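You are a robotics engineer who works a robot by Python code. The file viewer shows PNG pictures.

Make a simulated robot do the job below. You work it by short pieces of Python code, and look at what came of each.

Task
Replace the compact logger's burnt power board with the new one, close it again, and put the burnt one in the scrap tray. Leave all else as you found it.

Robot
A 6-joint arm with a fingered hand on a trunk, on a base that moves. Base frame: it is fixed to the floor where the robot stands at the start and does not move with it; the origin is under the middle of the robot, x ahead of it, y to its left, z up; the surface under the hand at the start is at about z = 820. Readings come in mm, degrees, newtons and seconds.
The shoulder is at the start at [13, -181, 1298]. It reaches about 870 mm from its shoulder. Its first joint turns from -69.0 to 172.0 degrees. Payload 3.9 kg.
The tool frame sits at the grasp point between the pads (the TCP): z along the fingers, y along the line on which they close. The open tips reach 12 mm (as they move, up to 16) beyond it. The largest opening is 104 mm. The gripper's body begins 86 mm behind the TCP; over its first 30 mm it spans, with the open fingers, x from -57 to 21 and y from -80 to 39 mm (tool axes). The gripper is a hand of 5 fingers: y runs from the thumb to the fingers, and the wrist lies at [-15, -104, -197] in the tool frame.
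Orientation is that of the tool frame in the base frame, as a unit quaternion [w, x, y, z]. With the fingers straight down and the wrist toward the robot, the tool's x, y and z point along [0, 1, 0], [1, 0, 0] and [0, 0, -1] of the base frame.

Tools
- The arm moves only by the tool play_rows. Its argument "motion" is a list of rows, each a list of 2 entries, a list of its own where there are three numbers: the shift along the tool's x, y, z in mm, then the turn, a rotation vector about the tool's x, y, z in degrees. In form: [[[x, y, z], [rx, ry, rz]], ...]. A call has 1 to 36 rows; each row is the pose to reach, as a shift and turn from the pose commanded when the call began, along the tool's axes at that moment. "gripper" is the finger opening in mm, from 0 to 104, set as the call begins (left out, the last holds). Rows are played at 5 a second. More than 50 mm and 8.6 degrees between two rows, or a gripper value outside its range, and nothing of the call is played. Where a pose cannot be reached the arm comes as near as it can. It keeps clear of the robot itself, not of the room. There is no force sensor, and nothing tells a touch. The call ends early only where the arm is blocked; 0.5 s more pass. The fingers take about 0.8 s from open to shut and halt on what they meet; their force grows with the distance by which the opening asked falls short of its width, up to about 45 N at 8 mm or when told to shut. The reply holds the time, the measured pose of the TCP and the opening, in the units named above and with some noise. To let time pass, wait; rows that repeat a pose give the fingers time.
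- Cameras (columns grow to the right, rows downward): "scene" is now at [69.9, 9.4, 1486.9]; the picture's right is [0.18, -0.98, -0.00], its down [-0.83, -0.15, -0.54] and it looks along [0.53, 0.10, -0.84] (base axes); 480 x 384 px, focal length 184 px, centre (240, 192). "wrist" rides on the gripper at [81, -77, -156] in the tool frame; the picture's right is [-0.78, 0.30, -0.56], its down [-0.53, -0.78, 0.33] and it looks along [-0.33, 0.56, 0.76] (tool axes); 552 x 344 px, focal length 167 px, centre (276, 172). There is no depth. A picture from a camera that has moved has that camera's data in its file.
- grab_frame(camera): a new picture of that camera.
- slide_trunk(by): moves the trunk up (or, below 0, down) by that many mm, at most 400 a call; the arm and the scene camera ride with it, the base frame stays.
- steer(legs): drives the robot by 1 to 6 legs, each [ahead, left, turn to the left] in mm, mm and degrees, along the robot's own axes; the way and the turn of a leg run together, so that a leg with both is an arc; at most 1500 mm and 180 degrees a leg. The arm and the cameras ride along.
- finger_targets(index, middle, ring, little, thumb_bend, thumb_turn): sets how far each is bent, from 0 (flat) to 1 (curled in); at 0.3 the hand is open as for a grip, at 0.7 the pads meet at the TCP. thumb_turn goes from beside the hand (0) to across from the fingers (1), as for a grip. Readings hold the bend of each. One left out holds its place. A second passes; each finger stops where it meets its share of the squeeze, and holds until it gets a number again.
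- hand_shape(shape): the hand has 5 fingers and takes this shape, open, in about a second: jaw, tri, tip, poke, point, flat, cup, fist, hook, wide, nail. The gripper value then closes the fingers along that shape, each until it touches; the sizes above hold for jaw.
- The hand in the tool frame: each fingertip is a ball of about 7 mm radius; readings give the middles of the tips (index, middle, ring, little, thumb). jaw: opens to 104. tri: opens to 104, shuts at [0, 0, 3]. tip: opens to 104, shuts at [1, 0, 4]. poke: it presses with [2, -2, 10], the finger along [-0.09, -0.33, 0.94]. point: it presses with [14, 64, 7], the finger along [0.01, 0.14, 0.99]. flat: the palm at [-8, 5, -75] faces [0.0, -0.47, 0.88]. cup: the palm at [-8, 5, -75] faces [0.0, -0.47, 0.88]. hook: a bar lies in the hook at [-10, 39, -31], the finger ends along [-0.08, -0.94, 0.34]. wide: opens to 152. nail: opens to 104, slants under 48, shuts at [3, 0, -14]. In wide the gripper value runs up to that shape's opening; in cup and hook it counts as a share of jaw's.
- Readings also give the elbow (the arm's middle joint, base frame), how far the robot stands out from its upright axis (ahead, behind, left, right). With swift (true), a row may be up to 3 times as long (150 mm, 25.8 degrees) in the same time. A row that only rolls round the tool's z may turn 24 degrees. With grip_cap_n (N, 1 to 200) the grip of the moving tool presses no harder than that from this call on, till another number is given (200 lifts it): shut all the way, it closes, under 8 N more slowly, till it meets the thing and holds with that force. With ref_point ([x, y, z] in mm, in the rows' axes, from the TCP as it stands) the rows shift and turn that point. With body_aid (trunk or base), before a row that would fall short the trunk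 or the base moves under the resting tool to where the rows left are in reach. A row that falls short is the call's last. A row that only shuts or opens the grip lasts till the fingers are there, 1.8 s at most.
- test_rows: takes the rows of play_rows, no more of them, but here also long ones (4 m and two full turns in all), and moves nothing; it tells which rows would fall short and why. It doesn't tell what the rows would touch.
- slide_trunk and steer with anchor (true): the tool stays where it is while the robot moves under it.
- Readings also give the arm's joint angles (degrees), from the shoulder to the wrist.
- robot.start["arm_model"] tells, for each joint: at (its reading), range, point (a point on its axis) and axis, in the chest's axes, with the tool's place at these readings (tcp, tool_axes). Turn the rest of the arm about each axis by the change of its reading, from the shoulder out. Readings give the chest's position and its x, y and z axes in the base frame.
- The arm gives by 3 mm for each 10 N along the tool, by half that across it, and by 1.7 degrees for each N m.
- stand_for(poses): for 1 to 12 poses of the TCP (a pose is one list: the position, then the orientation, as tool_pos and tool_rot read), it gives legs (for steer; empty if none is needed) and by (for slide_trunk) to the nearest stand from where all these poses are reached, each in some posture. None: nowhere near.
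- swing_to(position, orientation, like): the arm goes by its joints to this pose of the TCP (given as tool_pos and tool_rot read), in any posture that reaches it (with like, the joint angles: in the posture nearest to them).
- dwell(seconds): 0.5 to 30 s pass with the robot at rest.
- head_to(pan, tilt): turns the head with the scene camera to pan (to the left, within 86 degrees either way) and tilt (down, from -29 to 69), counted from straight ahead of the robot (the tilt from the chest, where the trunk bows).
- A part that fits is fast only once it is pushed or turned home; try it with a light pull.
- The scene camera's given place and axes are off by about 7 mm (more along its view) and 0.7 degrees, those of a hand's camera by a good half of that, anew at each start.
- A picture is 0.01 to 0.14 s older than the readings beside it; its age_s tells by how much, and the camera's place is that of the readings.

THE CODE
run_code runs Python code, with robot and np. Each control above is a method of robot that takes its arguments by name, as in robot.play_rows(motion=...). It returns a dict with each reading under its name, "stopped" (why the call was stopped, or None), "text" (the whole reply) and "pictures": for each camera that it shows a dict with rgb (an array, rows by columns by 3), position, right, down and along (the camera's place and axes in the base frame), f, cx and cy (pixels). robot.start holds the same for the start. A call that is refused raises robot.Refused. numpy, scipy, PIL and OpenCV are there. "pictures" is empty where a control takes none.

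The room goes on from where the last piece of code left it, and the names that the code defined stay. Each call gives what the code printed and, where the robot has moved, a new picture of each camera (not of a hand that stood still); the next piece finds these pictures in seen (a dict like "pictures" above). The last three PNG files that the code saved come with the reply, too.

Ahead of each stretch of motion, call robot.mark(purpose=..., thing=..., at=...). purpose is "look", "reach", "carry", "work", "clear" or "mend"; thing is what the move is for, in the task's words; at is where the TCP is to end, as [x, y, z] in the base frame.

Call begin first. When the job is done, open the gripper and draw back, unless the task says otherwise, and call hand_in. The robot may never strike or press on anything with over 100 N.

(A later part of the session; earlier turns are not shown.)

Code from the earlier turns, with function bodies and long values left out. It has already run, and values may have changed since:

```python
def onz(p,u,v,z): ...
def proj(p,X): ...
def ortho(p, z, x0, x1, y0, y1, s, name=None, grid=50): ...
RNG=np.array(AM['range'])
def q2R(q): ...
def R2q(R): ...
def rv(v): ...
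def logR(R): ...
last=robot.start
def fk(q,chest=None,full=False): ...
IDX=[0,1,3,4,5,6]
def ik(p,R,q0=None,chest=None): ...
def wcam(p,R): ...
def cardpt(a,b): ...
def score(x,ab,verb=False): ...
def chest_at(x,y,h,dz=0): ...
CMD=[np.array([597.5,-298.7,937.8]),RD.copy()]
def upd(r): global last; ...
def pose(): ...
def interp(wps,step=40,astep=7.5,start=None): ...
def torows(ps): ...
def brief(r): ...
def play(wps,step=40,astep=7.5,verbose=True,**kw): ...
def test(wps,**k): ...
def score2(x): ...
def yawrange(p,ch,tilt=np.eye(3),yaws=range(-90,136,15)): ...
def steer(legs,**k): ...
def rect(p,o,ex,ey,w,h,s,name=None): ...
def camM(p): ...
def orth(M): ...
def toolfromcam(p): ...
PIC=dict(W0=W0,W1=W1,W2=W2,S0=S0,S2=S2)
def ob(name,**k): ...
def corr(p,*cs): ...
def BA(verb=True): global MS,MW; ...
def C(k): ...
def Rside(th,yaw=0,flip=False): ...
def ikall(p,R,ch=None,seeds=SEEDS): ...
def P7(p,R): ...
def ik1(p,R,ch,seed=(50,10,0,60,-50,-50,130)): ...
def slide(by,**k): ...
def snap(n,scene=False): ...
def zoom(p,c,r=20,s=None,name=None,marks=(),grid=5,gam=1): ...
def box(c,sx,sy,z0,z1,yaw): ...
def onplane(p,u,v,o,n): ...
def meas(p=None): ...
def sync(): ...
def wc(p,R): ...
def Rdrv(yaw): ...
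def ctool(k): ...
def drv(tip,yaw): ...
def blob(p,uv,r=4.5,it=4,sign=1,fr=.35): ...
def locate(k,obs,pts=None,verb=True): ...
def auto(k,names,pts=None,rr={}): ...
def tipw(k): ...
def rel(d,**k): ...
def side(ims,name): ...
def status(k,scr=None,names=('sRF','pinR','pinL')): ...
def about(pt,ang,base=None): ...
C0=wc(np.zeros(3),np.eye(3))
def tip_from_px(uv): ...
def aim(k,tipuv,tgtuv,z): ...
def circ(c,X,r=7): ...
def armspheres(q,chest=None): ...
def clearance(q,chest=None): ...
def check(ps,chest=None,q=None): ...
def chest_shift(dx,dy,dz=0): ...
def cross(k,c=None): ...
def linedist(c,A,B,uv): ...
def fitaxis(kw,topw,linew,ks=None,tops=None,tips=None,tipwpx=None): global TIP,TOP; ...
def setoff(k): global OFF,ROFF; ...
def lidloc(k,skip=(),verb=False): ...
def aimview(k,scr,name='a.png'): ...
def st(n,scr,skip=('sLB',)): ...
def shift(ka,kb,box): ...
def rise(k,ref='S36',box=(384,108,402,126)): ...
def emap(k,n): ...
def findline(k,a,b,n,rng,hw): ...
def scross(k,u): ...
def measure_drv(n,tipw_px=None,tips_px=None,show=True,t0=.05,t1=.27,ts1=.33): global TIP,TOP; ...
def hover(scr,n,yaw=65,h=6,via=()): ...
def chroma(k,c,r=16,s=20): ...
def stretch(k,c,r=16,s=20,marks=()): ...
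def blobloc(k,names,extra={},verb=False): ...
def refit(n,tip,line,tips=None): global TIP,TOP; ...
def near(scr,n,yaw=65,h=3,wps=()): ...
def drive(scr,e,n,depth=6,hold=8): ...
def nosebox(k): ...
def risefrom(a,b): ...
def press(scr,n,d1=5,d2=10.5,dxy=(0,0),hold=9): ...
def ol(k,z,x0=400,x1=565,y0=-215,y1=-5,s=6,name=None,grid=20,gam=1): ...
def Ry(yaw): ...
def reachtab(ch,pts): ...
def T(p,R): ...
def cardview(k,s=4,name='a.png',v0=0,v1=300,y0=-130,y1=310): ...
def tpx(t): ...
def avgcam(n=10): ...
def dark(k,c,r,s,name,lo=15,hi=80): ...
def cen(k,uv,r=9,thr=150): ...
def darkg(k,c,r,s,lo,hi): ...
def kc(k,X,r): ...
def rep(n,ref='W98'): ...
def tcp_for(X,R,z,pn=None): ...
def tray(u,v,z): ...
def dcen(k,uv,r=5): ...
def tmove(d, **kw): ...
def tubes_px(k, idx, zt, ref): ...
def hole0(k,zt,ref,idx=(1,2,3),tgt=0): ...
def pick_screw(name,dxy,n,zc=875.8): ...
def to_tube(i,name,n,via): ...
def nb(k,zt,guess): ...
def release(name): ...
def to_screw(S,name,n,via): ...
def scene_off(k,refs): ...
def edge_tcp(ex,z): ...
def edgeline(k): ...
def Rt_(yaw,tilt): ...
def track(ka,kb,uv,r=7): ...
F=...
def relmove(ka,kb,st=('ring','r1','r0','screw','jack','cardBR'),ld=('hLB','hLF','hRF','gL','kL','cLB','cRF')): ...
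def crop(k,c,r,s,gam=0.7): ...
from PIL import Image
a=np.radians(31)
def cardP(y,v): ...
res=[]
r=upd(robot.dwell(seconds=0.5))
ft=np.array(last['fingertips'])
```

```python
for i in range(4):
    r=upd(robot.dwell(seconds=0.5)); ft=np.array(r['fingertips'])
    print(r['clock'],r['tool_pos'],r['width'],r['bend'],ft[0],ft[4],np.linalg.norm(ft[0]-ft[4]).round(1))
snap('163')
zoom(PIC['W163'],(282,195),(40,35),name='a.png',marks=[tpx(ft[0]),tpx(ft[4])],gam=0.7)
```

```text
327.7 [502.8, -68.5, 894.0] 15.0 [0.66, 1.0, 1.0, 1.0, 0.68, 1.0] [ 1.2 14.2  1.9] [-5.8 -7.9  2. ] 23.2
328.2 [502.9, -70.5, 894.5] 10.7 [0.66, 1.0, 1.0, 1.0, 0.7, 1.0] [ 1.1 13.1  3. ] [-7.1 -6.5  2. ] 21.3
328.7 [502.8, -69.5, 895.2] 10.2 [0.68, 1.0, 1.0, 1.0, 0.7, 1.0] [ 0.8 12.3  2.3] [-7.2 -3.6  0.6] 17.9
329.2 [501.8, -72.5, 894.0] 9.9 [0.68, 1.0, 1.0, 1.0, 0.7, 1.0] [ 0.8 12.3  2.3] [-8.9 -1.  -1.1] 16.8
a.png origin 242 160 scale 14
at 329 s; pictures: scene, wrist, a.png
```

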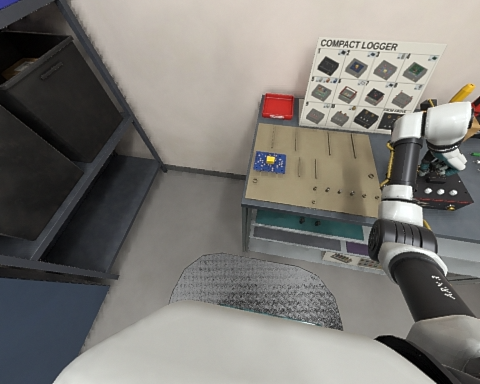

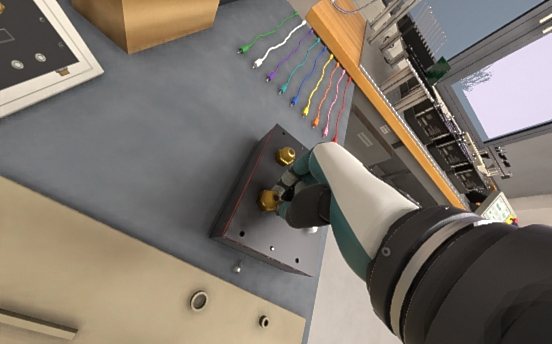

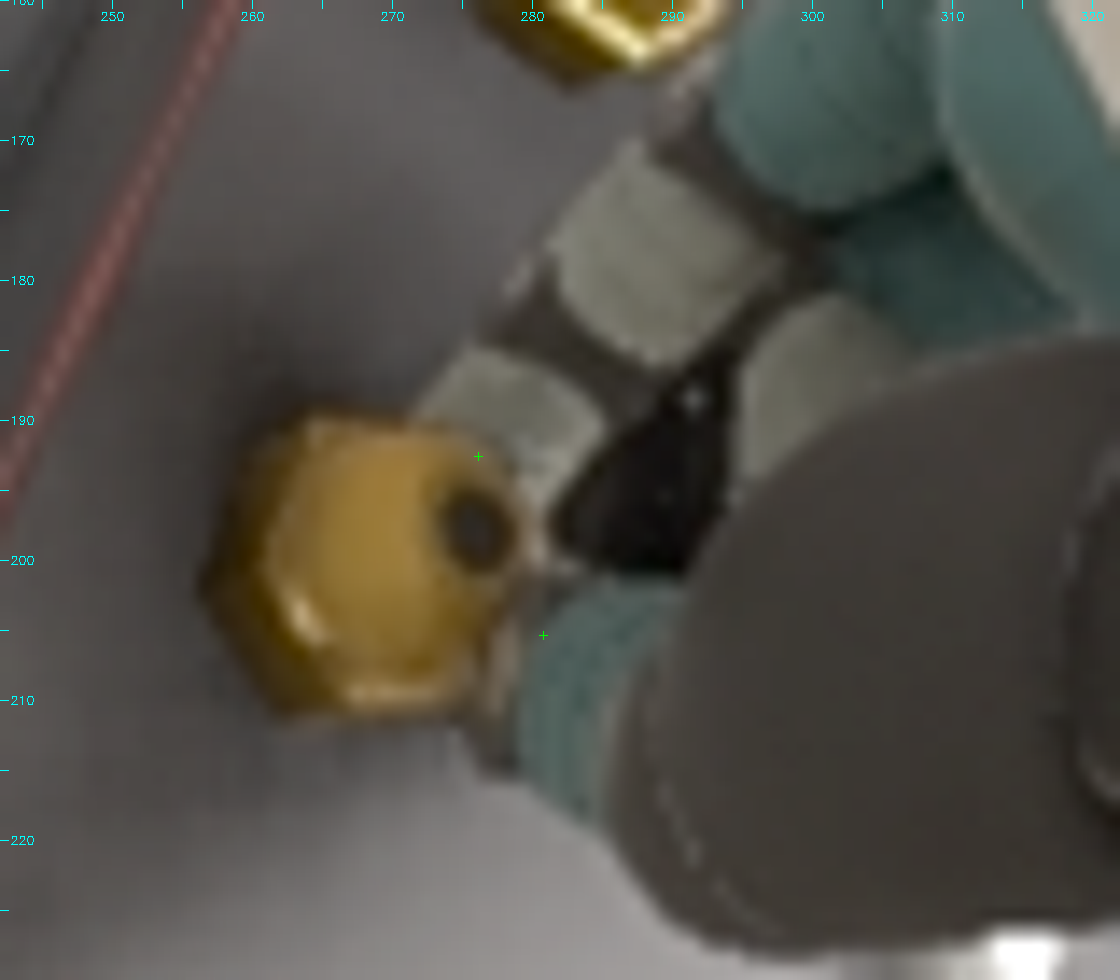

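```python
def hexpts(c,af,yaw,z):
    R=af/np.sqrt(3); return np.array([[c[0]+R*np.cos(np.radians(yaw+60*i)),c[1]+R*np.sin(np.radians(yaw+60*i)),z] for i in range(7)])
ims=[]
for k in ['W158','W159','W160','W162','W163']:
    p=C(k); c=proj(p,np.array([507.5,-71.3,893]))
    a=zoom(p,c,22,s=8,gam=0.7)
    b=zoom(p,c,22,s=8,gam=0.7,marks=[np.array([proj(p,x) for x in hexpts((507.5,-71.3),24,4.2,z)]) for z in (882,894)])
    ims.append(np.vstack([a,b]))
Image.fromarray(np.hstack(ims)).save('a.png')
```

```text
at 329 s; pictures: a.png
```

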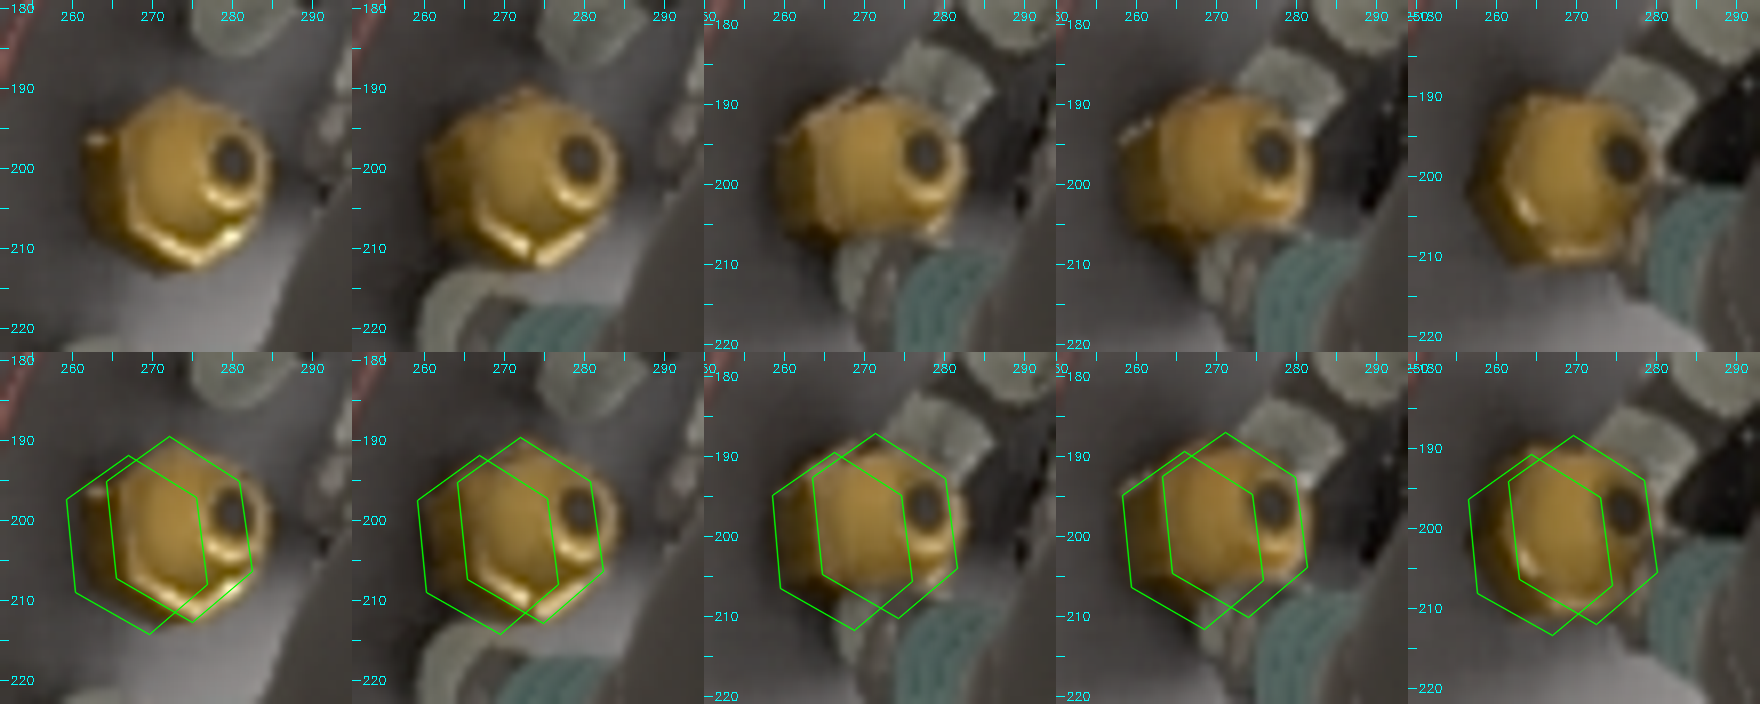

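```python
print(RNG, IDX)
print(C0)
for k in ['W158','W159','W160','W162','W163']:
    pass
for nm,g in (('gL',(507.5,-71.3)),('gR',(514,-142.9)),('k0',(432.8,-75.6)),('k2',(437.2,-147.8)),('ring',(509,43))):
    print(nm)
    for sgn in (1,-1):
        ps=[]
        for yaw in np.arange(-85.8,-85.8+sgn*271,sgn*15):
            ps.append((np.array([g[0],g[1],896.]),Ry(yaw)))
            if len(ps)%2==1:
                c=check(ps)
                print('  ',round(yaw),c)
                if c[0]>1: break
```

```text
[[ -66.  170.]
 [ -23.  147.]
 [   0.    0.]
 [   2.  144.]
 [-164.  164.]
 [-115.  115.]
 [-172.  172.]] [0, 1, 3, 4, 5, 6]
{'position': array([  83.63,  -81.82, -163.1 ]), 'right': array([-0.78,  0.3 , -0.56]), 'down': array([-0.53, -0.78,  0.33]), 'along': array([-0.34,  0.55,  0.76]), 'f': 167.3, 'cx': 276.0, 'cy': 172.0}
gL
   -86 (0.0, 16.4, [44, 19, 68, -21, -99, 69], (63, 'logger', 13))
   -56 (0.0, 16.4, [35, 26, 82, -4, -90, 46], (63, 'logger', 13))
   -26 (0.0, 16.4, [29, 36, 89, 20, -81, 23], (63, 'logger', 13))
   4 (0.0, 16.4, [30, 43, 85, 47, -76, -8], (63, 'logger', 13))
   34 (0.0, 16.4, [41, 43, 69, 63, -86, -45], (63, 'logger', 13))
   64 (0.0, 16.3, [70, 36, 25, 51, -99, -91], (63, 'logger', 13))
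   94 (31.9, 7.1, [75, 33, 19, 41, -108, -118], (63, 'logger', 13))
   -86 (0.0, 16.4, [44, 19, 68, -21, -99, 69], (63, 'logger', 13))
   -116 (0.0, 9.2, [57, 16, 45, -28, -106, 96], (63, 'logger', 13))
   -146 (11.2, 4.1, [77, 16, 6, -24, -103, 129], (63, 'logger', 13))
gR
   -86 (0.0, 25.5, [50, 25, 54, -17, -89, 67], (63, 'logger', 13))
   -56 (0.0, 25.5, [39, 32, 70, 2, -82, 43], (63, 'logger', 13))
   -26 (0.0, 25.5, [35, 41, 75, 27, -74, 15], (63, 'logger', 13))
   4 (0.0, 25.5, [40, 45, 66, 50, -74, -21], (63, 'logger', 13))
   34 (0.0, 25.5, [66, 42, 29, 52, -84, -69], (63, 'logger', 13))
   64 (36.6, 18.4, [73, 40, 20, 49, -94, -98], (63, 'logger', 13))
   -86 (0.0, 25.5, [50, 25, 54, -17, -89, 67], (63, 'logger', 13))
   -116 (0.0, 14.6, [70, 21, 17, -29, -89, 97], (63, 'logger', 13))
   -146 (35.9, 3.4, [77, 22, 6, -25, -96, 124], (63, 'logger', 13))
k0
   -86 (0.0, 6.9, [29, 26, 90, -13, -108, 71], (63, 'logger', 13))
   -56 (0.0, 6.9, [18, 37, 102, 7, -95, 55], (63, 'logger', 13))
   -26 (0.0, 6.9, [7, 55, 107, 33, -75, 41], (63, 'logger', 13))
   4 (0.0, 6.9, [3, 67, 102, 62, -58, 9], (63, 'logger', 13))
   34 (0.0, 6.9, [17, 62, 89, 83, -73, -36], (63, 'logger', 13))
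   64 (0.0, 6.9, [37, 51, 69, 80, -100, -71], (63, 'logger', 13))
   94 (23.8, 0.0, [47, 44, 59, 71, -115, -100], (57, 'logger', 13))
   -86 (0.0, 6.9, [29, 26, 90, -13, -108, 71], (63, 'logger', 13))
   -116 (13.2, 0.0, [40, 21, 71, -23, -115, 92], (56, 'logger', 13))
k2
   -86 (0.0, 14.6, [32, 34, 80, -5, -100, 70], (63, 'logger', 13))
   -56 (0.0, 14.6, [19, 46, 92, 16, -86, 54], (63, 'logger', 13))
   -26 (0.0, 14.6, [9, 61, 95, 42, -66, 33], (63, 'logger', 13))
   4 (0.0, 14.6, [12, 66, 87, 70, -60, -8], (63, 'logger', 13))
   34 (0.0, 14.6, [31, 58, 68, 80, -82, -51], (63, 'logger', 13))
   64 (1.3, 12.8, [70, 45, 21, 53, -102, -100], (63, 'logger', 13))
   -86 (0.0, 14.6, [32, 34, 80, -5, -100, 70], (63, 'logger', 13))
   -116 (0.0, 5.6, [45, 28, 61, -17, -109, 91], (63, 'logger', 13))
   -146 (0.0, 2.9, [62, 26, 31, -19, -112, 117], (63, 'logger', 13))
   -176 (22.4, 2.9, [76, 27, 9, -12, -111, 146], (63, 'logger', 13))
ring
   -86 (0.0, 9.5, [42, 5, 75, -34, -105, 71], (84, 'logger', 13))
   -56 (0.0, 9.5, [34, 10, 90, -21, -97, 46], (78, 'logger', 13))
   -26 (0.0, 9.5, [29, 19, 99, 3, -90, 24], (73, 'logger', 13))
   4 (0.0, 9.5, [27, 29, 99, 31, -85, 1], (70, 'logger', 13))
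   34 (0.0, 9.5, [33, 35, 91, 54, -88, -29], (68, 'logger', 13))
   64 (0.0, 9.5, [45, 32, 73, 63, -102, -62], (68, 'logger', 13))
   94 (5.0, 0.0, [64, 25, 41, 50, -115, -100], (68, 'logger', 13))
   -86 (0.0, 9.5, [42, 5, 75, -34, -105, 71], (84, 'logger', 13))
   -116 (3.0, 0.0, [52, 5, 55, -35, -115, 100], (84, 'logger', 13))
at 329 s; pictures: none, as the robot has not moved
```

```python
for k,uv in (('W158',(280,199)),('W159',(278.6,198.7)),('W160',(277.5,196.5)),('W163',(276,197.7))):
    c=np.array(dcen(PIC[k],uv,3))+0.5 if False else np.array(uv)
    T=toolfromcam(PIC[k]); 
    print(k,np.round(T[0],1),np.round(onz(C(k),*c,905),1),np.round(tray(*c,T[0][2]-905),1))
print(F)
```

```text
W158 [506.4 -71.2 895.1] [506.2 -72.2 905. ] [-0.4  0.9 -9.9]
W159 [506.3 -71.4 895. ] [507.9 -71.6 905. ] [  1.5   0.3 -10. ]
W160 [504.1 -69.3 894.9] [508.2 -70.9 905. ] [  3.8   1.9 -10.1]
W163 [502.3 -72.8 893.7] [508.1 -71.3 905. ] [  5.7  -1.1 -11.3]
{'ring': (509.1, 43.2, 831), 'r1': (421, 80, 833), 'r0': (421, 39, 833), 'screw': (476.9, 1, 825), 'jack': (410, -163, 848), 'cardBR': (748.9, -118, 824), 'hLB': (517.4, -24.6, 882), 'hLF': (438, -30.7, 882), 'hRF': (450.2, -192.2, 882), 'gL': (508.6, -71.2, 903), 'kL': (432.8, -75.6, 886.5), 'kM': (435.3, -111.6, 886.5), 'kR': (437.2, -147.8, 886.5), 'cLB': (534, -14.8, 881), 'cRF': (417.7, -205, 881), 'pl1': (np.float64(680.9438251233163), np.float64(-343.5910371317331), np.float64(824.0)), 'pl2': (np.float64(641.2705886300754), np.float64(-332.3465304362092), np.float64(824.0)), 'pl3': (np.float64(604.5716965725956), np.float64(-341.81079845990627), np.float64(824.0)), 'pl4': (np.float64(563.2203202456366), np.float64(-339.63233455012505), np.float64(824.0)), 'pl5': (np.float64(525.8590259935304), np.float64(-345.36656471002664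), np.float64(824.0)), 'blk': (np.float64(742.3837761159197), np.float64(-155.94177588866688), np.float64(824.0)), 'card2': (np.float64(736.8903327760003), np.float64(-110.89636114923081), np.float64(824.0)), 'gR': (514, -142.9, 903), 'hRB': (529.6, -186.15, 882)}
at 329 s; pictures: none, as the robot has not moved
```

```python
GL=np.array([507.7,-70.2])
robot.mark(purpose='reach',thing='left gland',at=[507.7,-70.2,896])
p0=CMD[0].copy()
play([(p0,CMD[1]),(p0+[0,0,1],CMD[1]),(p0+[0,0,8],CMD[1]),(np.r_[GL,934],Ry(-104))],gripper=42)
r=upd(robot.hand_shape(shape='tri')); print(r['text'])
play([(np.r_[GL,915],Ry(-104))],gripper=36)
print(last['text']); snap('164')
ft=np.array(last['fingertips'])
zoom(PIC['W164'],(282,200),(60,50),name='a.png',marks=[tpx(f) for f in ft],gam=0.7)
```

```text
t 331.5 stop None pos [508.9 -70.1 933.5] err [ 1.2  0.1 -0.5] rerr [ 0.   0.2 -0. ] w 42.8 q [53.4, 17.1, 0.0, 58.5, -27.8, -108.2, 81.7]
clock: 332.4
tool_pos: [508.0, -71.1, 933.3]
tool_rot: [0.0, 0.993, -0.121, -0.001]
width: 93.4
shape: tri
bend: [0.3, 0.36, 0.95, 0.96, 0.35, 0.98]
fingertips: [[6.6, 59.3, 3.3], [-9.1, 52.7, 4.1], [-25.5, -7.0, -55.4], [-35.9, -7.7, -62.5], [0.0, -59.4, 0.8]]
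joint angles: [53.4, 17.2, 0.0, 58.5, -27.8, -108.2, 81.6]
elbow: [252.2, 136.5, 1025.0]
trunk travel left (down, up): [-310.0, 147.0]
robot x, y, heading: [-39.9, 411.0, 0.2]
stands out: [621.0, 286.0, 284.0, 559.0]
chest position: [-52.5, 411.2, 1205.3]
chest axes: [[0.9982, 0.0046, -0.0606], [-0.0044, 1.0, 0.003], [0.0606, -0.0027, 0.9982]]
head pan, tilt: [10.1, 56.9]
t 333.2 stop None pos [508.8 -70.4 914.6] err [ 1.1 -0.2 -0.4] rerr [0.  0.2 0.1] w 59.6 q [51.9, 16.9, 0.0, 57.6, -27.4, -106.4, 83.1]
clock: 333.2
tool_pos: [508.8, -70.4, 914.6]
tool_rot: [0.0, 0.993, -0.121, -0.002]
width: 59.6
shape: tri
bend: [0.47, 0.48, 0.95, 0.96, 0.46, 0.99]
fingertips: [[9.2, 36.2, 3.8], [-8.9, 36.8, 3.7], [-25.5, -7.0, -55.4], [-35.9, -7.7, -62.5], [-0.3, -36.9, 2.4]]
joint angles: [51.9, 16.9, 0.0, 57.6, -27.4, -106.4, 83.1]
elbow: [242.3, 134.7, 1016.6]
joints allow a turn about the tool's z of: [30.0, -170.0]
trunk travel left (down, up): [-310.0, 147.0]
robot x, y, heading: [-39.9, 411.0, 0.2]
stands out: [618.0, 286.0, 284.0, 552.0]
chest position: [-52.4, 411.1, 1205.3]
chest axes: [[0.9982, 0.0046, -0.0606], [-0.0044, 1.0, 0.003], [0.0606, -0.0028, 0.9982]]
head pan, tilt: [10.1, 56.9]
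a.png origin 222 150 scale 10
at 334 s; pictures: scene, wrist, a.png
```

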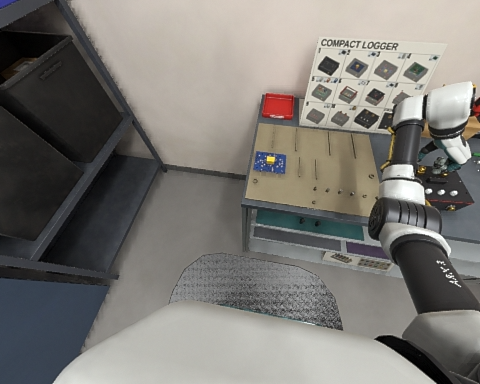

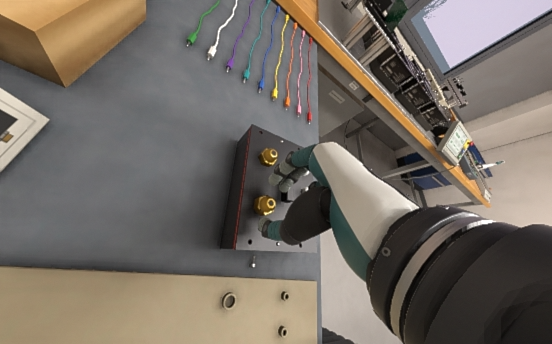

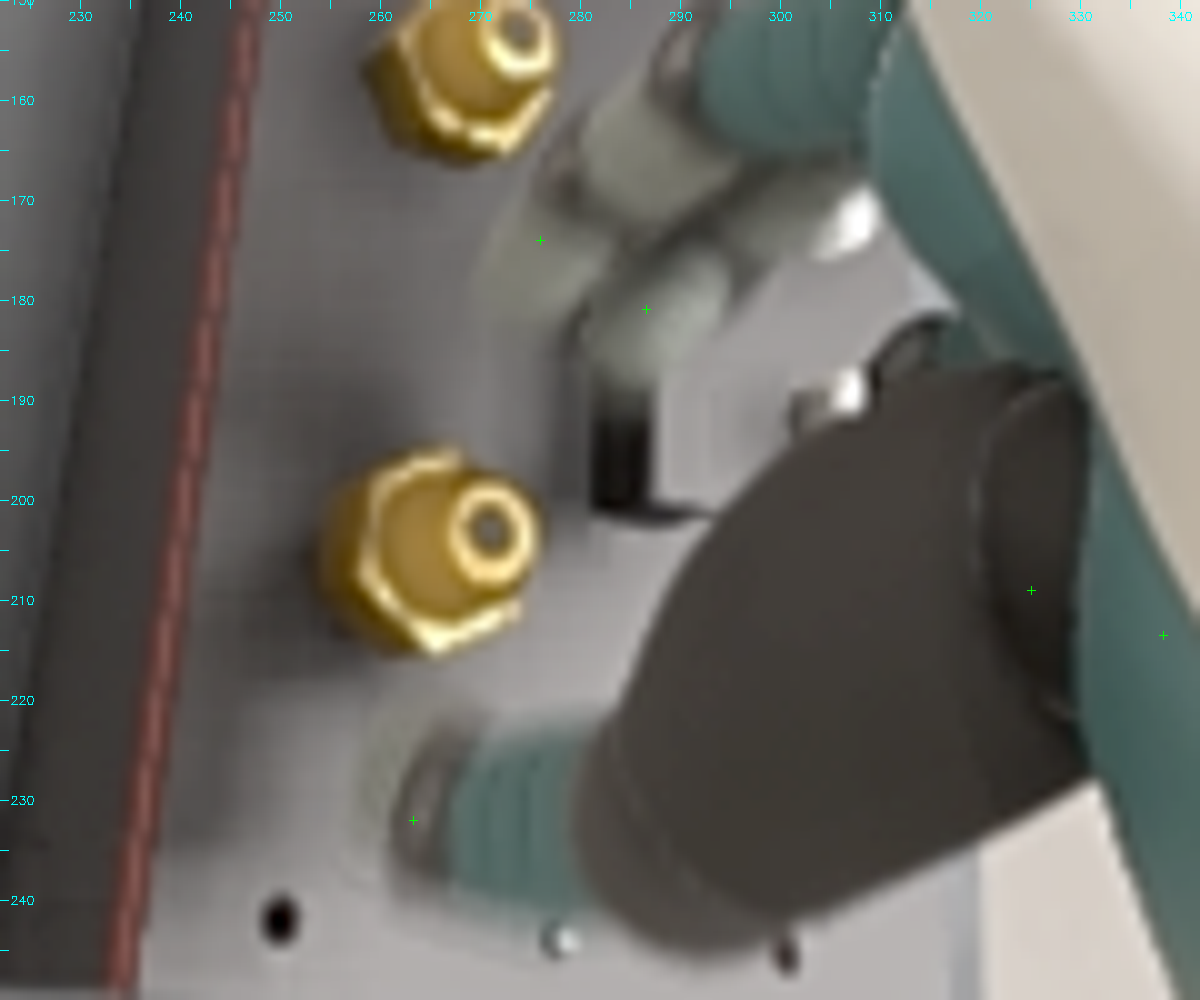

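```python
def fs(r=None):
    r=r or last; ft=np.array(r['fingertips'])
    print('t',r['clock'],'p',r['tool_pos'],'w',r['width'],'bend',r['bend'],'I',ft[0],'M',ft[1],'T',ft[4])
upd(robot.dwell(seconds=0.5)); fs()
if last['width']<40:
    play([(np.r_[GL-[0.7,0],896.5],Ry(-104),8)]); fs(); snap('165')
    ft=np.array(last['fingertips'])
    zoom(PIC['W165'],(282,200),(50,40),name='a.png',marks=[tpx(f) for f in ft],gam=0.7)
    print(toolfromcam(PIC['W165'])[0])
```

```text
t 334.3 p [508.8, -70.3, 914.7] w 36.0 bend [0.56, 0.56, 0.95, 0.96, 0.57, 1.0] I [ 9.3 24.9  3.2] M [-8.4 25.6  3.8] T [ -0.6 -26.2   2.5]
t 335.2 stop None pos [508.7 -70.5 895.5] err [ 1.7 -0.3 -1. ] rerr [0.  0.2 0.1] w 35.9 q [50.7, 16.8, 0.0, 56.1, -26.9, -104.2, 84.7]
t 335.2 p [508.7, -70.5, 895.5] w 35.9 bend [0.56, 0.56, 0.95, 0.96, 0.57, 1.0] I [ 9.3 24.9  3.2] M [-8.4 25.6  3.8] T [ -0.6 -26.2   2.5]
a.png origin 232 160 scale 12
[508.95 -71.04 896.58]
at 335 s; pictures: scene, wrist, a.png
```

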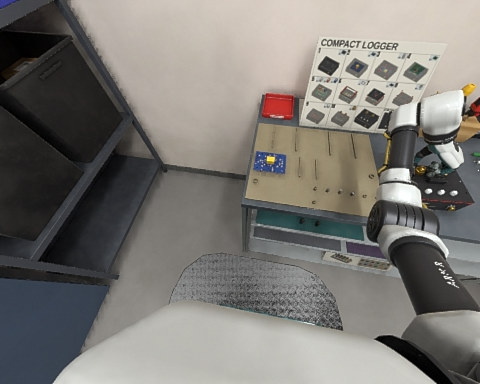

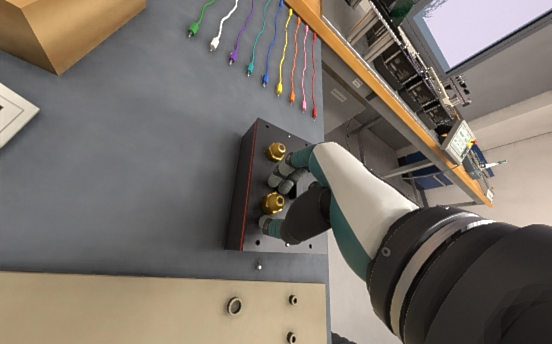

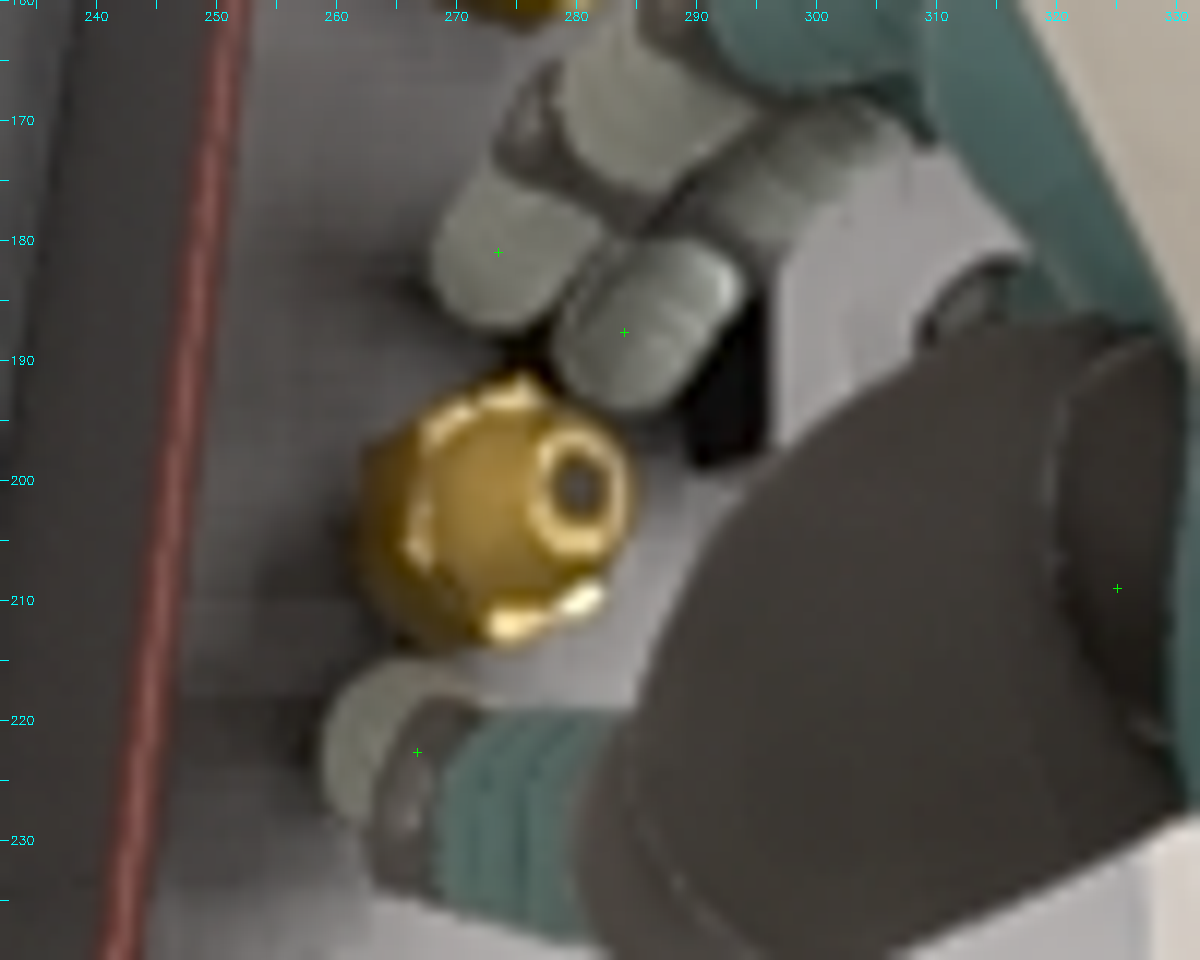

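```python
print(tray(280.3,200.5,-9))
robot.mark(purpose='work',thing='left gland',at=[507.5,-70.2,896])
play([(np.r_[GL-[1.5,0],896.],Ry(-104))],gripper=0,grip_cap_n=3); fs()
for i in range(5):
    upd(robot.dwell(seconds=0.5)); fs()
snap('166'); ft=np.array(last['fingertips'])
zoom(PIC['W166'],(282,200),(50,40),name='a.png',marks=[tpx(f) for f in ft],gam=0.7)
```

```text
[-1.86  0.01 -9.  ]
t 336.7 stop None pos [507.2 -69.2 894. ] err [ 1.  1. -2.] rerr [0.  0.1 0.1] w 15.2 q [50.4, 16.8, 0.0, 56.6, -26.8, -104.4, 84.7]
t 336.7 p [507.2, -69.2, 894.0] w 15.2 bend [0.65, 0.65, 0.98, 0.99, 0.64, 1.0] I [ 8.4 12.3  4.4] M [-9.4 14.4  3.2] T [  0.3 -15.6   3.4]
t 337.3 p [506.9, -69.3, 894.1] w 14.8 bend [0.66, 0.66, 0.99, 0.99, 0.64, 1.0] I [ 8.4 12.3  4.4] M [-8.7 13.   2.6] T [  0.3 -15.6   3.4]
t 337.8 p [506.9, -69.2, 894.1] w 14.8 bend [0.66, 0.66, 0.99, 0.99, 0.64, 1.0] I [ 8.4 12.3  4.4] M [-8.7 13.   2.6] T [  0.3 -15.6   3.4]
t 338.3 p [506.9, -69.2, 894.1] w 14.8 bend [0.66, 0.66, 0.99, 0.99, 0.64, 1.0] I [ 8.4 12.3  4.4] M [-8.7 13.   2.6] T [  0.3 -15.6   3.4]
t 338.8 p [506.9, -69.2, 894.1] w 14.8 bend [0.66, 0.66, 0.99, 0.99, 0.64, 1.0] I [ 8.4 12.3  4.4] M [-8.7 13.   2.6] T [  0.3 -15.6   3.4]
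t 339.3 p [506.9, -69.2, 894.1] w 14.8 bend [0.66, 0.66, 0.99, 0.99, 0.64, 1.0] I [ 8.4 12.3  4.4] M [-8.7 13.   2.6] T [  0.3 -15.6   3.4]
a.png origin 232 160 scale 12
at 339 s; pictures: scene, wrist, a.png
```

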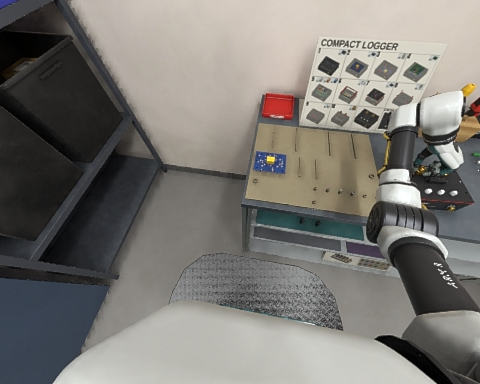

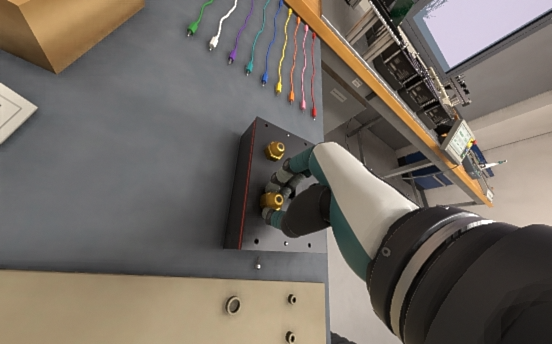

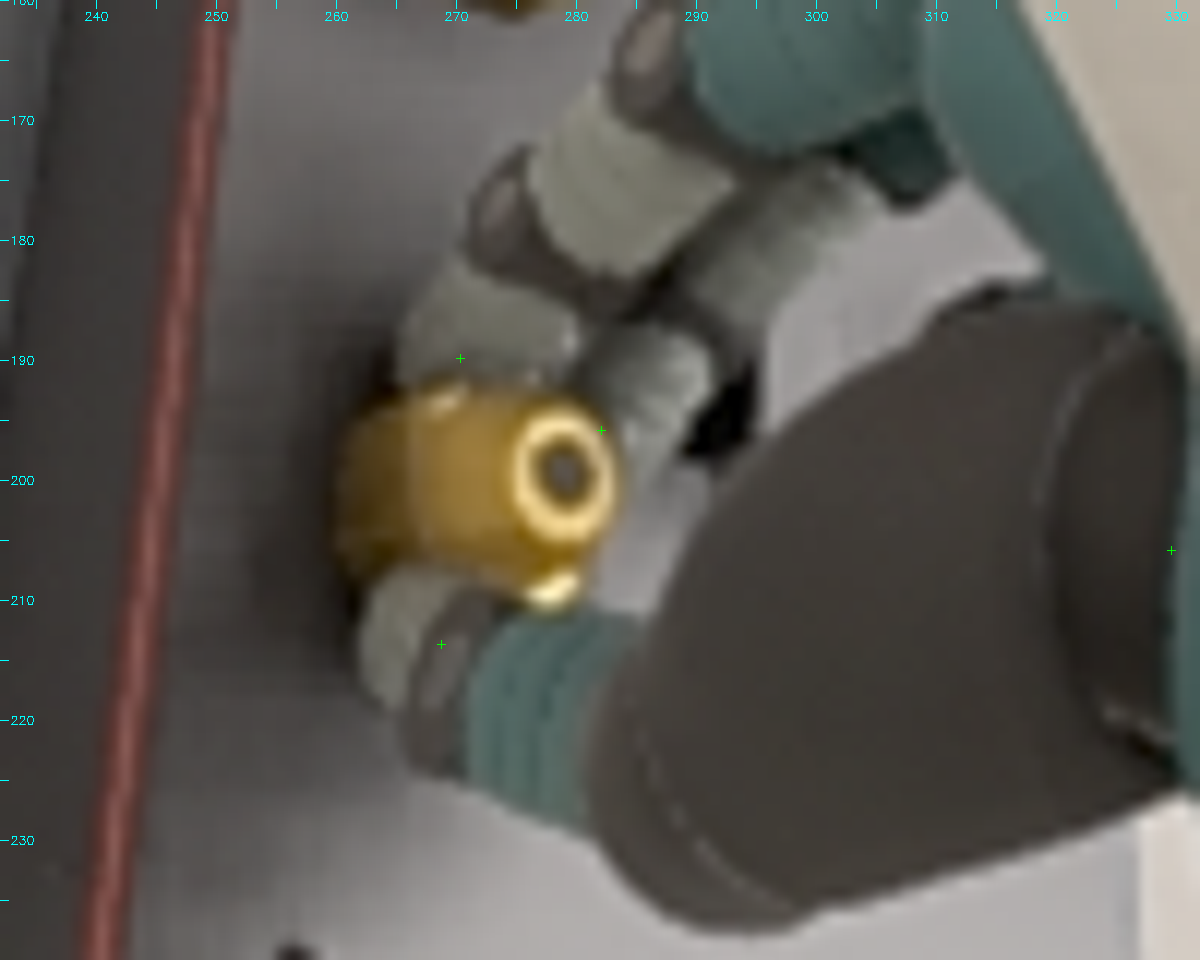

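```python
for cap in (8,15):
    play([(CMD[0],CMD[1])],gripper=0,grip_cap_n=cap,verbose=False); fs()
    for i in range(2):
        upd(robot.dwell(seconds=0.5)); fs()
snap('167'); ft=np.array(last['fingertips'])
zoom(PIC['W167'],(282,200),(50,40),name='a.png',marks=[tpx(f) for f in ft],gam=0.7)
```

```text
t 340.0 p [506.9, -69.2, 894.0] w 15.2 bend [0.66, 0.66, 1.0, 1.0, 0.64, 1.0] I [ 8.6 12.8  3. ] M [-8.7 13.   2.6] T [  0.4 -13.6   2.8]
t 340.5 p [506.9, -69.1, 894.0] w 15.2 bend [0.66, 0.66, 1.0, 1.0, 0.64, 1.0] I [ 8.6 12.8  3. ] M [-8.7 13.   2.6] T [  0.4 -13.6   2.8]
t 341.0 p [506.9, -69.2, 894.0] w 15.2 bend [0.66, 0.66, 1.0, 1.0, 0.64, 1.0] I [ 8.6 12.8  3. ] M [-8.7 13.   2.6] T [  0.4 -13.6   2.8]
t 341.7 p [507.4, -69.1, 895.6] w 13.3 bend [0.67, 0.66, 1.0, 1.0, 0.65, 1.0] I [ 8.  11.8  3.5] M [-9.1 12.9  4.3] T [  0.4 -13.6   2.8]
t 342.2 p [507.6, -68.9, 895.4] w 12.7 bend [0.67, 0.67, 1.0, 1.0, 0.65, 1.0] I [ 9.3 12.1  2.8] M [-9.8 11.8  2.2] T [  0.4 -13.6   2.8]
t 342.7 p [507.6, -68.9, 895.4] w 12.8 bend [0.67, 0.67, 1.0, 1.0, 0.65, 1.0] I [ 9.3 12.1  2.8] M [-9.8 11.8  2.2] T [  0.4 -13.6   2.8]
a.png origin 232 160 scale 12
at 343 s; pictures: scene, wrist, a.png
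```

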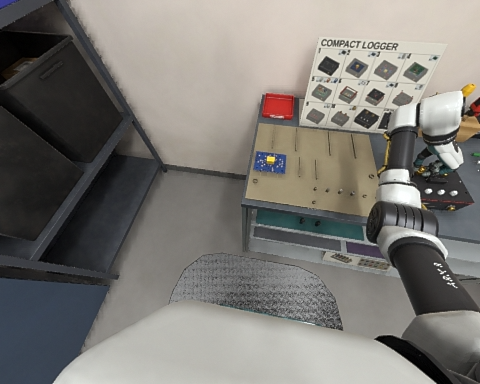

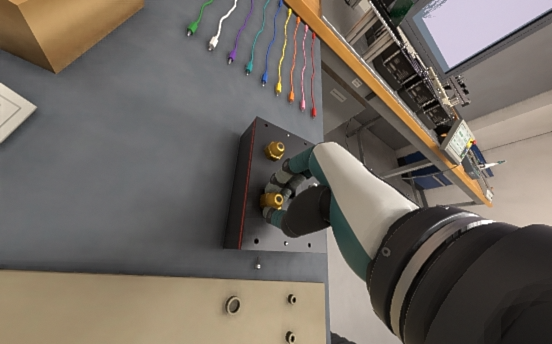

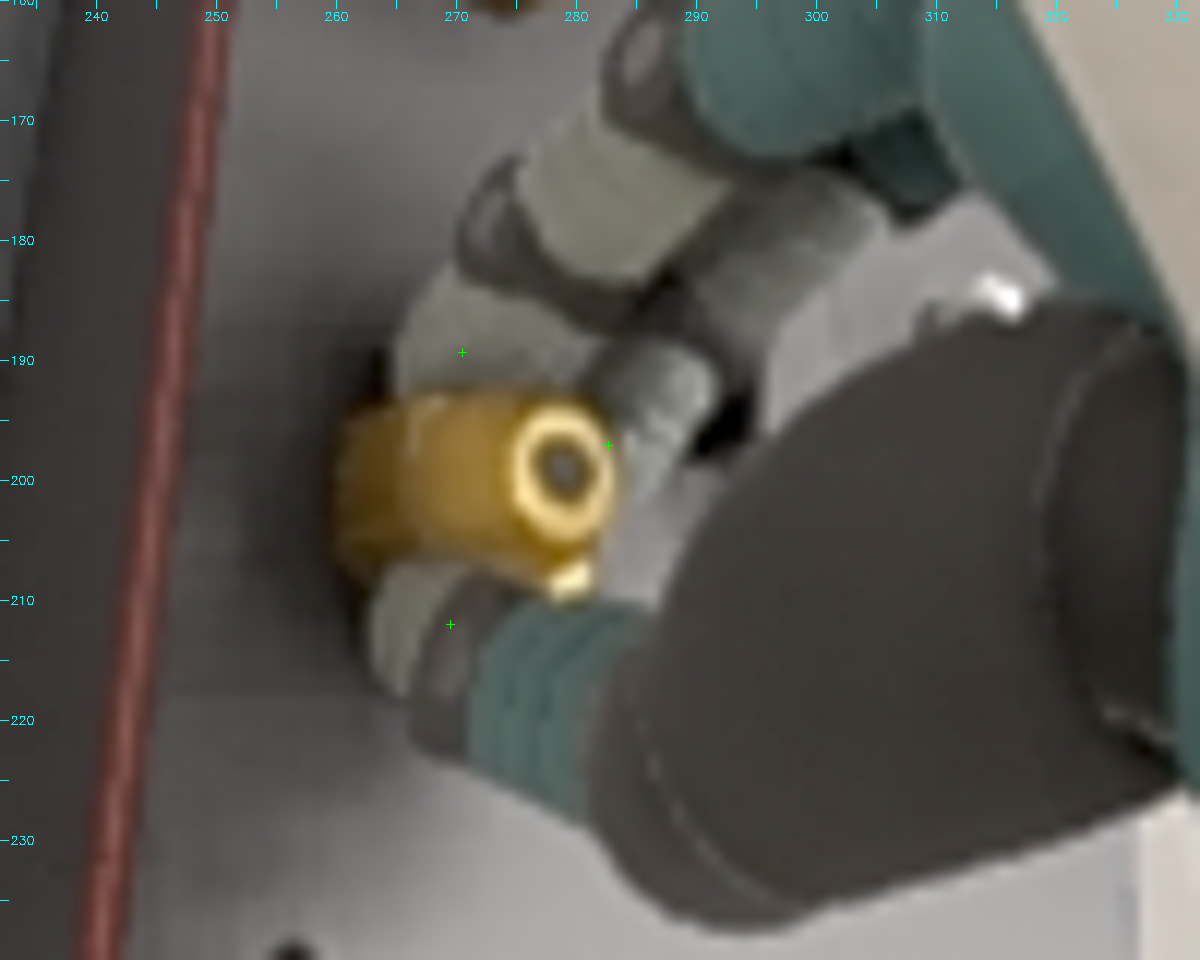

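```python
def gc(g,yaw): return np.array(g)+np.array([-1.3,0.0])*np.clip((-yaw)/104,0,1)
play([(np.r_[gc(GL,-52),896.],Ry(-52))],astep=8.5); fs(); snap('168')
play([(np.r_[gc(GL,0),896.],Ry(0))],astep=8.5); fs(); snap('169')
ims=[]
for k in ('W167','W168','W169'):
    ims.append(zoom(PIC[k],(277,200),(30,30),s=9,gam=0.7))
Image.fromarray(np.hstack(ims)).save('a.png')
```

```text
t 344.6 stop None pos [506.1 -72.8 896.4] err [-0.9 -2.6  0.4] rerr [-0.1  0.3  0.2] w 12.7 q [33.5, 26.8, 0.0, 84.8, -1.9, -89.7, 43.1]
t 344.6 p [506.1, -72.8, 896.4] w 12.7 bend [0.67, 0.66, 1.0, 1.0, 0.65, 1.0] I [ 7.2 12.   3.2] M [-9.3 12.   3.4] T [ -1.3 -12.9   1.9]
t 346.4 stop None pos [507.6 -71.  895.7] err [-0.1 -0.8 -0.3] rerr [-0.4 -0.1 -0.1] w 12.7 q [28.7, 42.6, 0.0, 87.5, 42.3, -76.5, -1.7]
t 346.4 p [507.6, -71.0, 895.7] w 12.7 bend [0.67, 0.67, 1.0, 1.0, 0.65, 1.0] I [ 7.2 12.   3.2] M [-9.3 12.   3.4] T [  0.  -14.4   3.6]
at 346 s; pictures: scene, wrist, a.png
```

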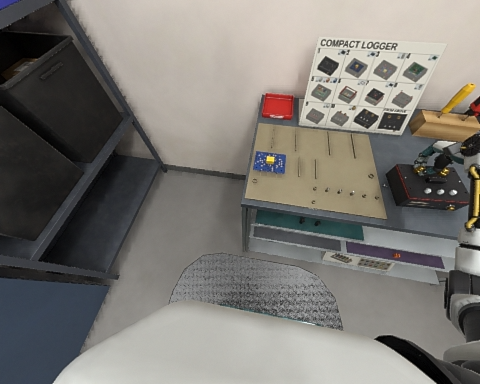

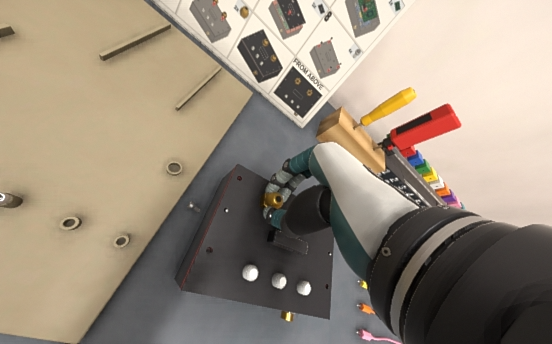

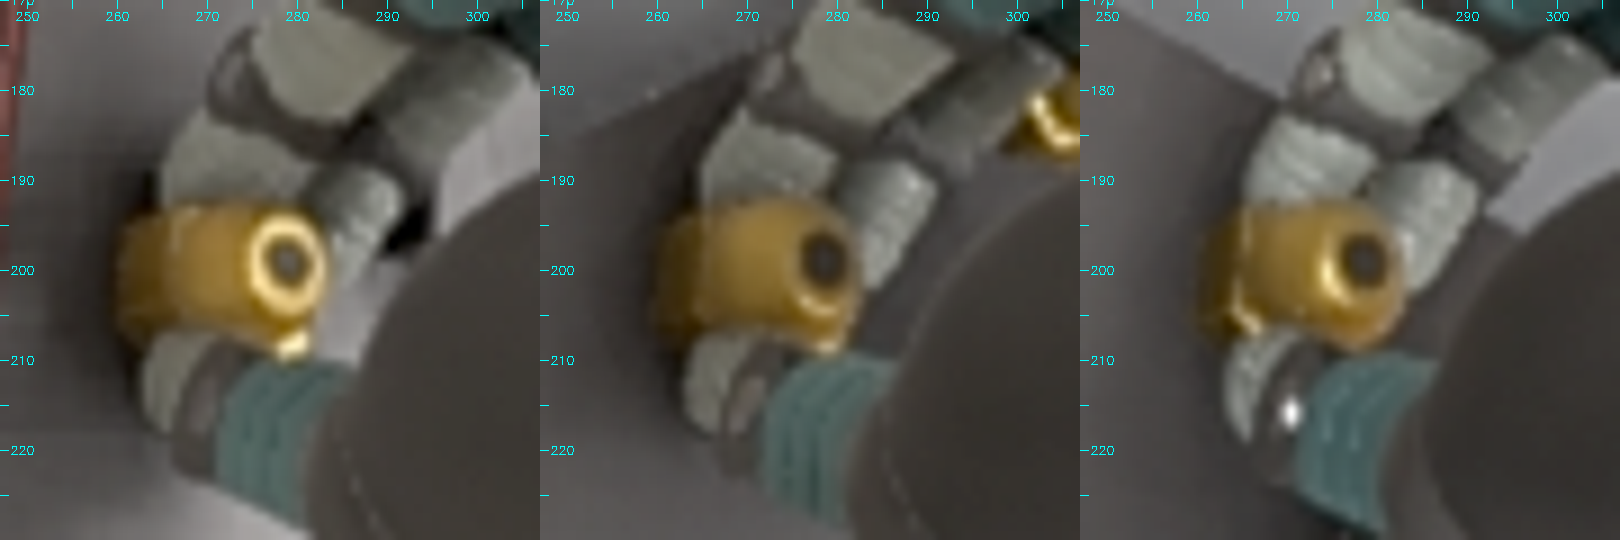

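```python
play([(CMD[0]+[0,0,4],CMD[1])]); fs(); snap('170')
ims=[]
for k in ('W169','W170'):
    ims.append(zoom(PIC[k],(272,205),(40,35),s=10,gam=0.7))
    print(k,np.round(toolfromcam(PIC[k])[0],1),dcen(k,(278.5,199.5),3)+.5)
Image.fromarray(np.hstack(ims)).save('a.png')
for uv in [(250,272),(279,281),(226,211),(174,168),(70,223)]: print(uv,track('W169','W170',np.array(uv,float)))
```

```text
t 347.1 stop None pos [507.6 -71.  896.2] err [-0.1 -0.8 -3.8] rerr [-0.1  0.1  0.1] w 12.7 q [28.9, 42.6, 0.0, 87.5, 42.6, -76.9, -1.8]
t 347.1 p [507.6, -71.0, 896.2] w 12.7 bend [0.67, 0.67, 1.0, 1.0, 0.65, 1.0] I [ 7.8 11.9  3.6] M [-9.3 12.   3.4] T [  0.  -14.4   3.6]
W169 [509.  -71.7 895.1] [278.55 198.96]
W170 [509.  -71.7 895.7] [278.45 199.06]
(250, 272) [-0.78 -0.29]
(279, 281) [-0.88  0.05]
(226, 211) [-0.07 -0.56]
(174, 168) [ 0.89 -0.36]
(70, 223) [ 1.51 -1.79]
at 347 s; pictures: scene, wrist, a.png
```

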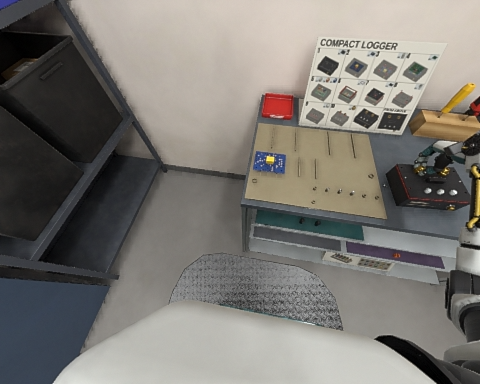

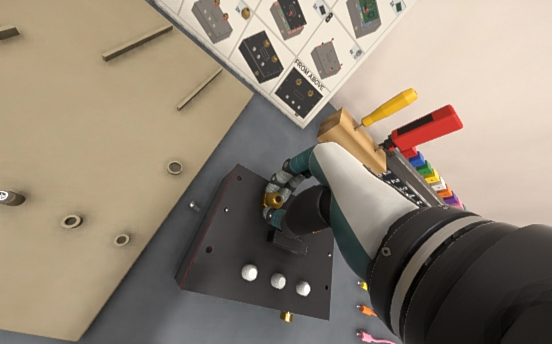

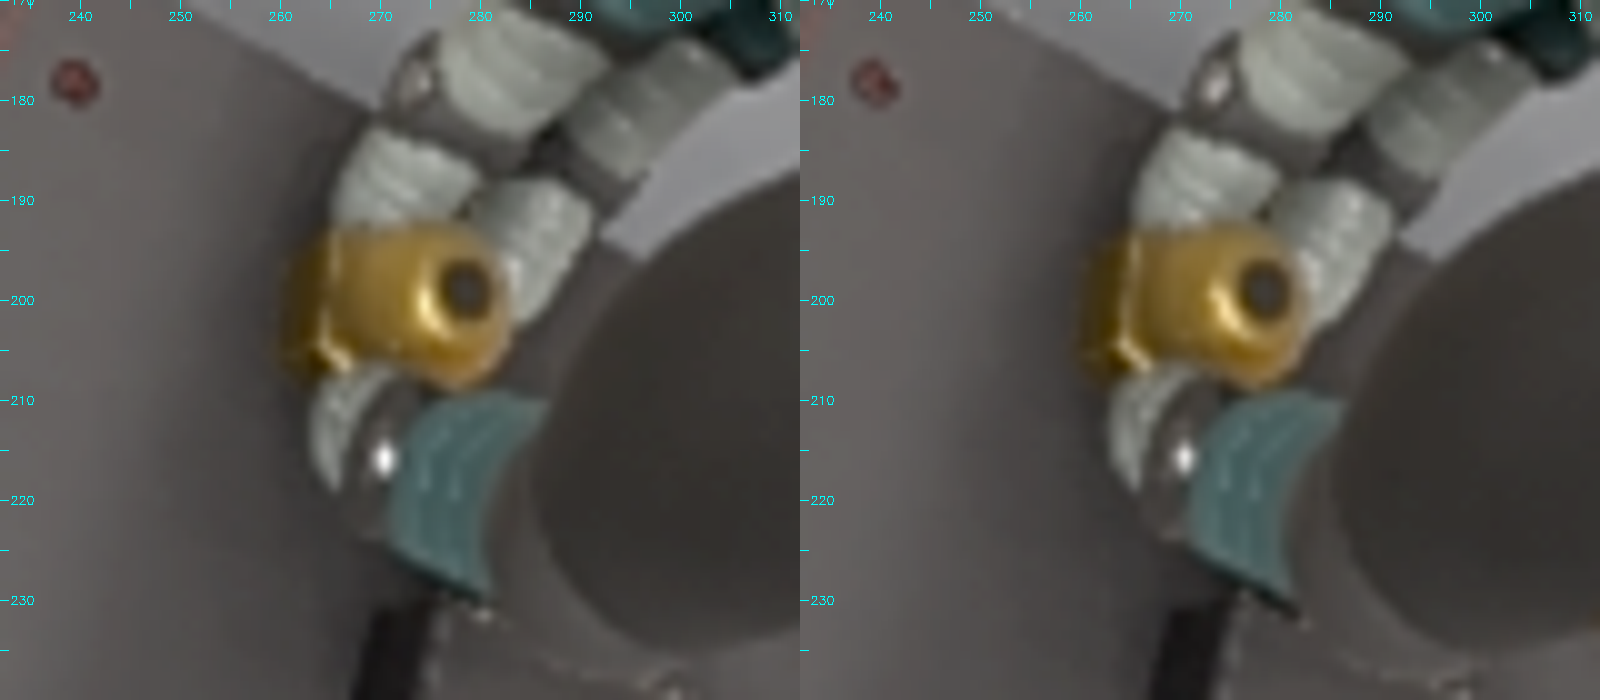

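```python
a,b=relmove('W169','W170',st=('ring','r1','r0','screw','jack','cardBR'),ld=('hLB','hLF','kL','kM','kR','hRF','cLB'))
upd(robot.dwell(seconds=1.0)); fs(); snap('171')
a,b=relmove('W169','W171',st=('ring','r1','r0','screw','jack','cardBR'),ld=('hLB','hLF','kL','kM','kR','hRF','cLB'))
ims=[zoom(PIC[k],(215,235),(45,75),s=6,gam=0.6) for k in ('W169','W171')]
Image.fromarray(np.hstack(ims)).save('a.png')
```

```text
W169 W170 static [-0.41  0.06 -0.23 -0.11 -0.28 -0.5 ] 0.21 lid [-0.36  0.39 -0.36 -0.24 -0.04 -0.5 ] 0.15
t 348.1 p [507.4, -72.3, 896.2] w 12.7 bend [0.67, 0.67, 1.0, 1.0, 0.65, 1.0] I [ 7.8 11.9  3.6] M [-9.3 12.   3.4] T [  0.  -14.4   3.6]
W169 W171 static [-0.43  0.16 -0.86 -0.1  -0.24 -0.66] 0.2 lid [-0.42  0.46 -0.55 -0.09 -0.02 -0.81] 0.24
at 348 s; pictures: scene, wrist, a.png
```

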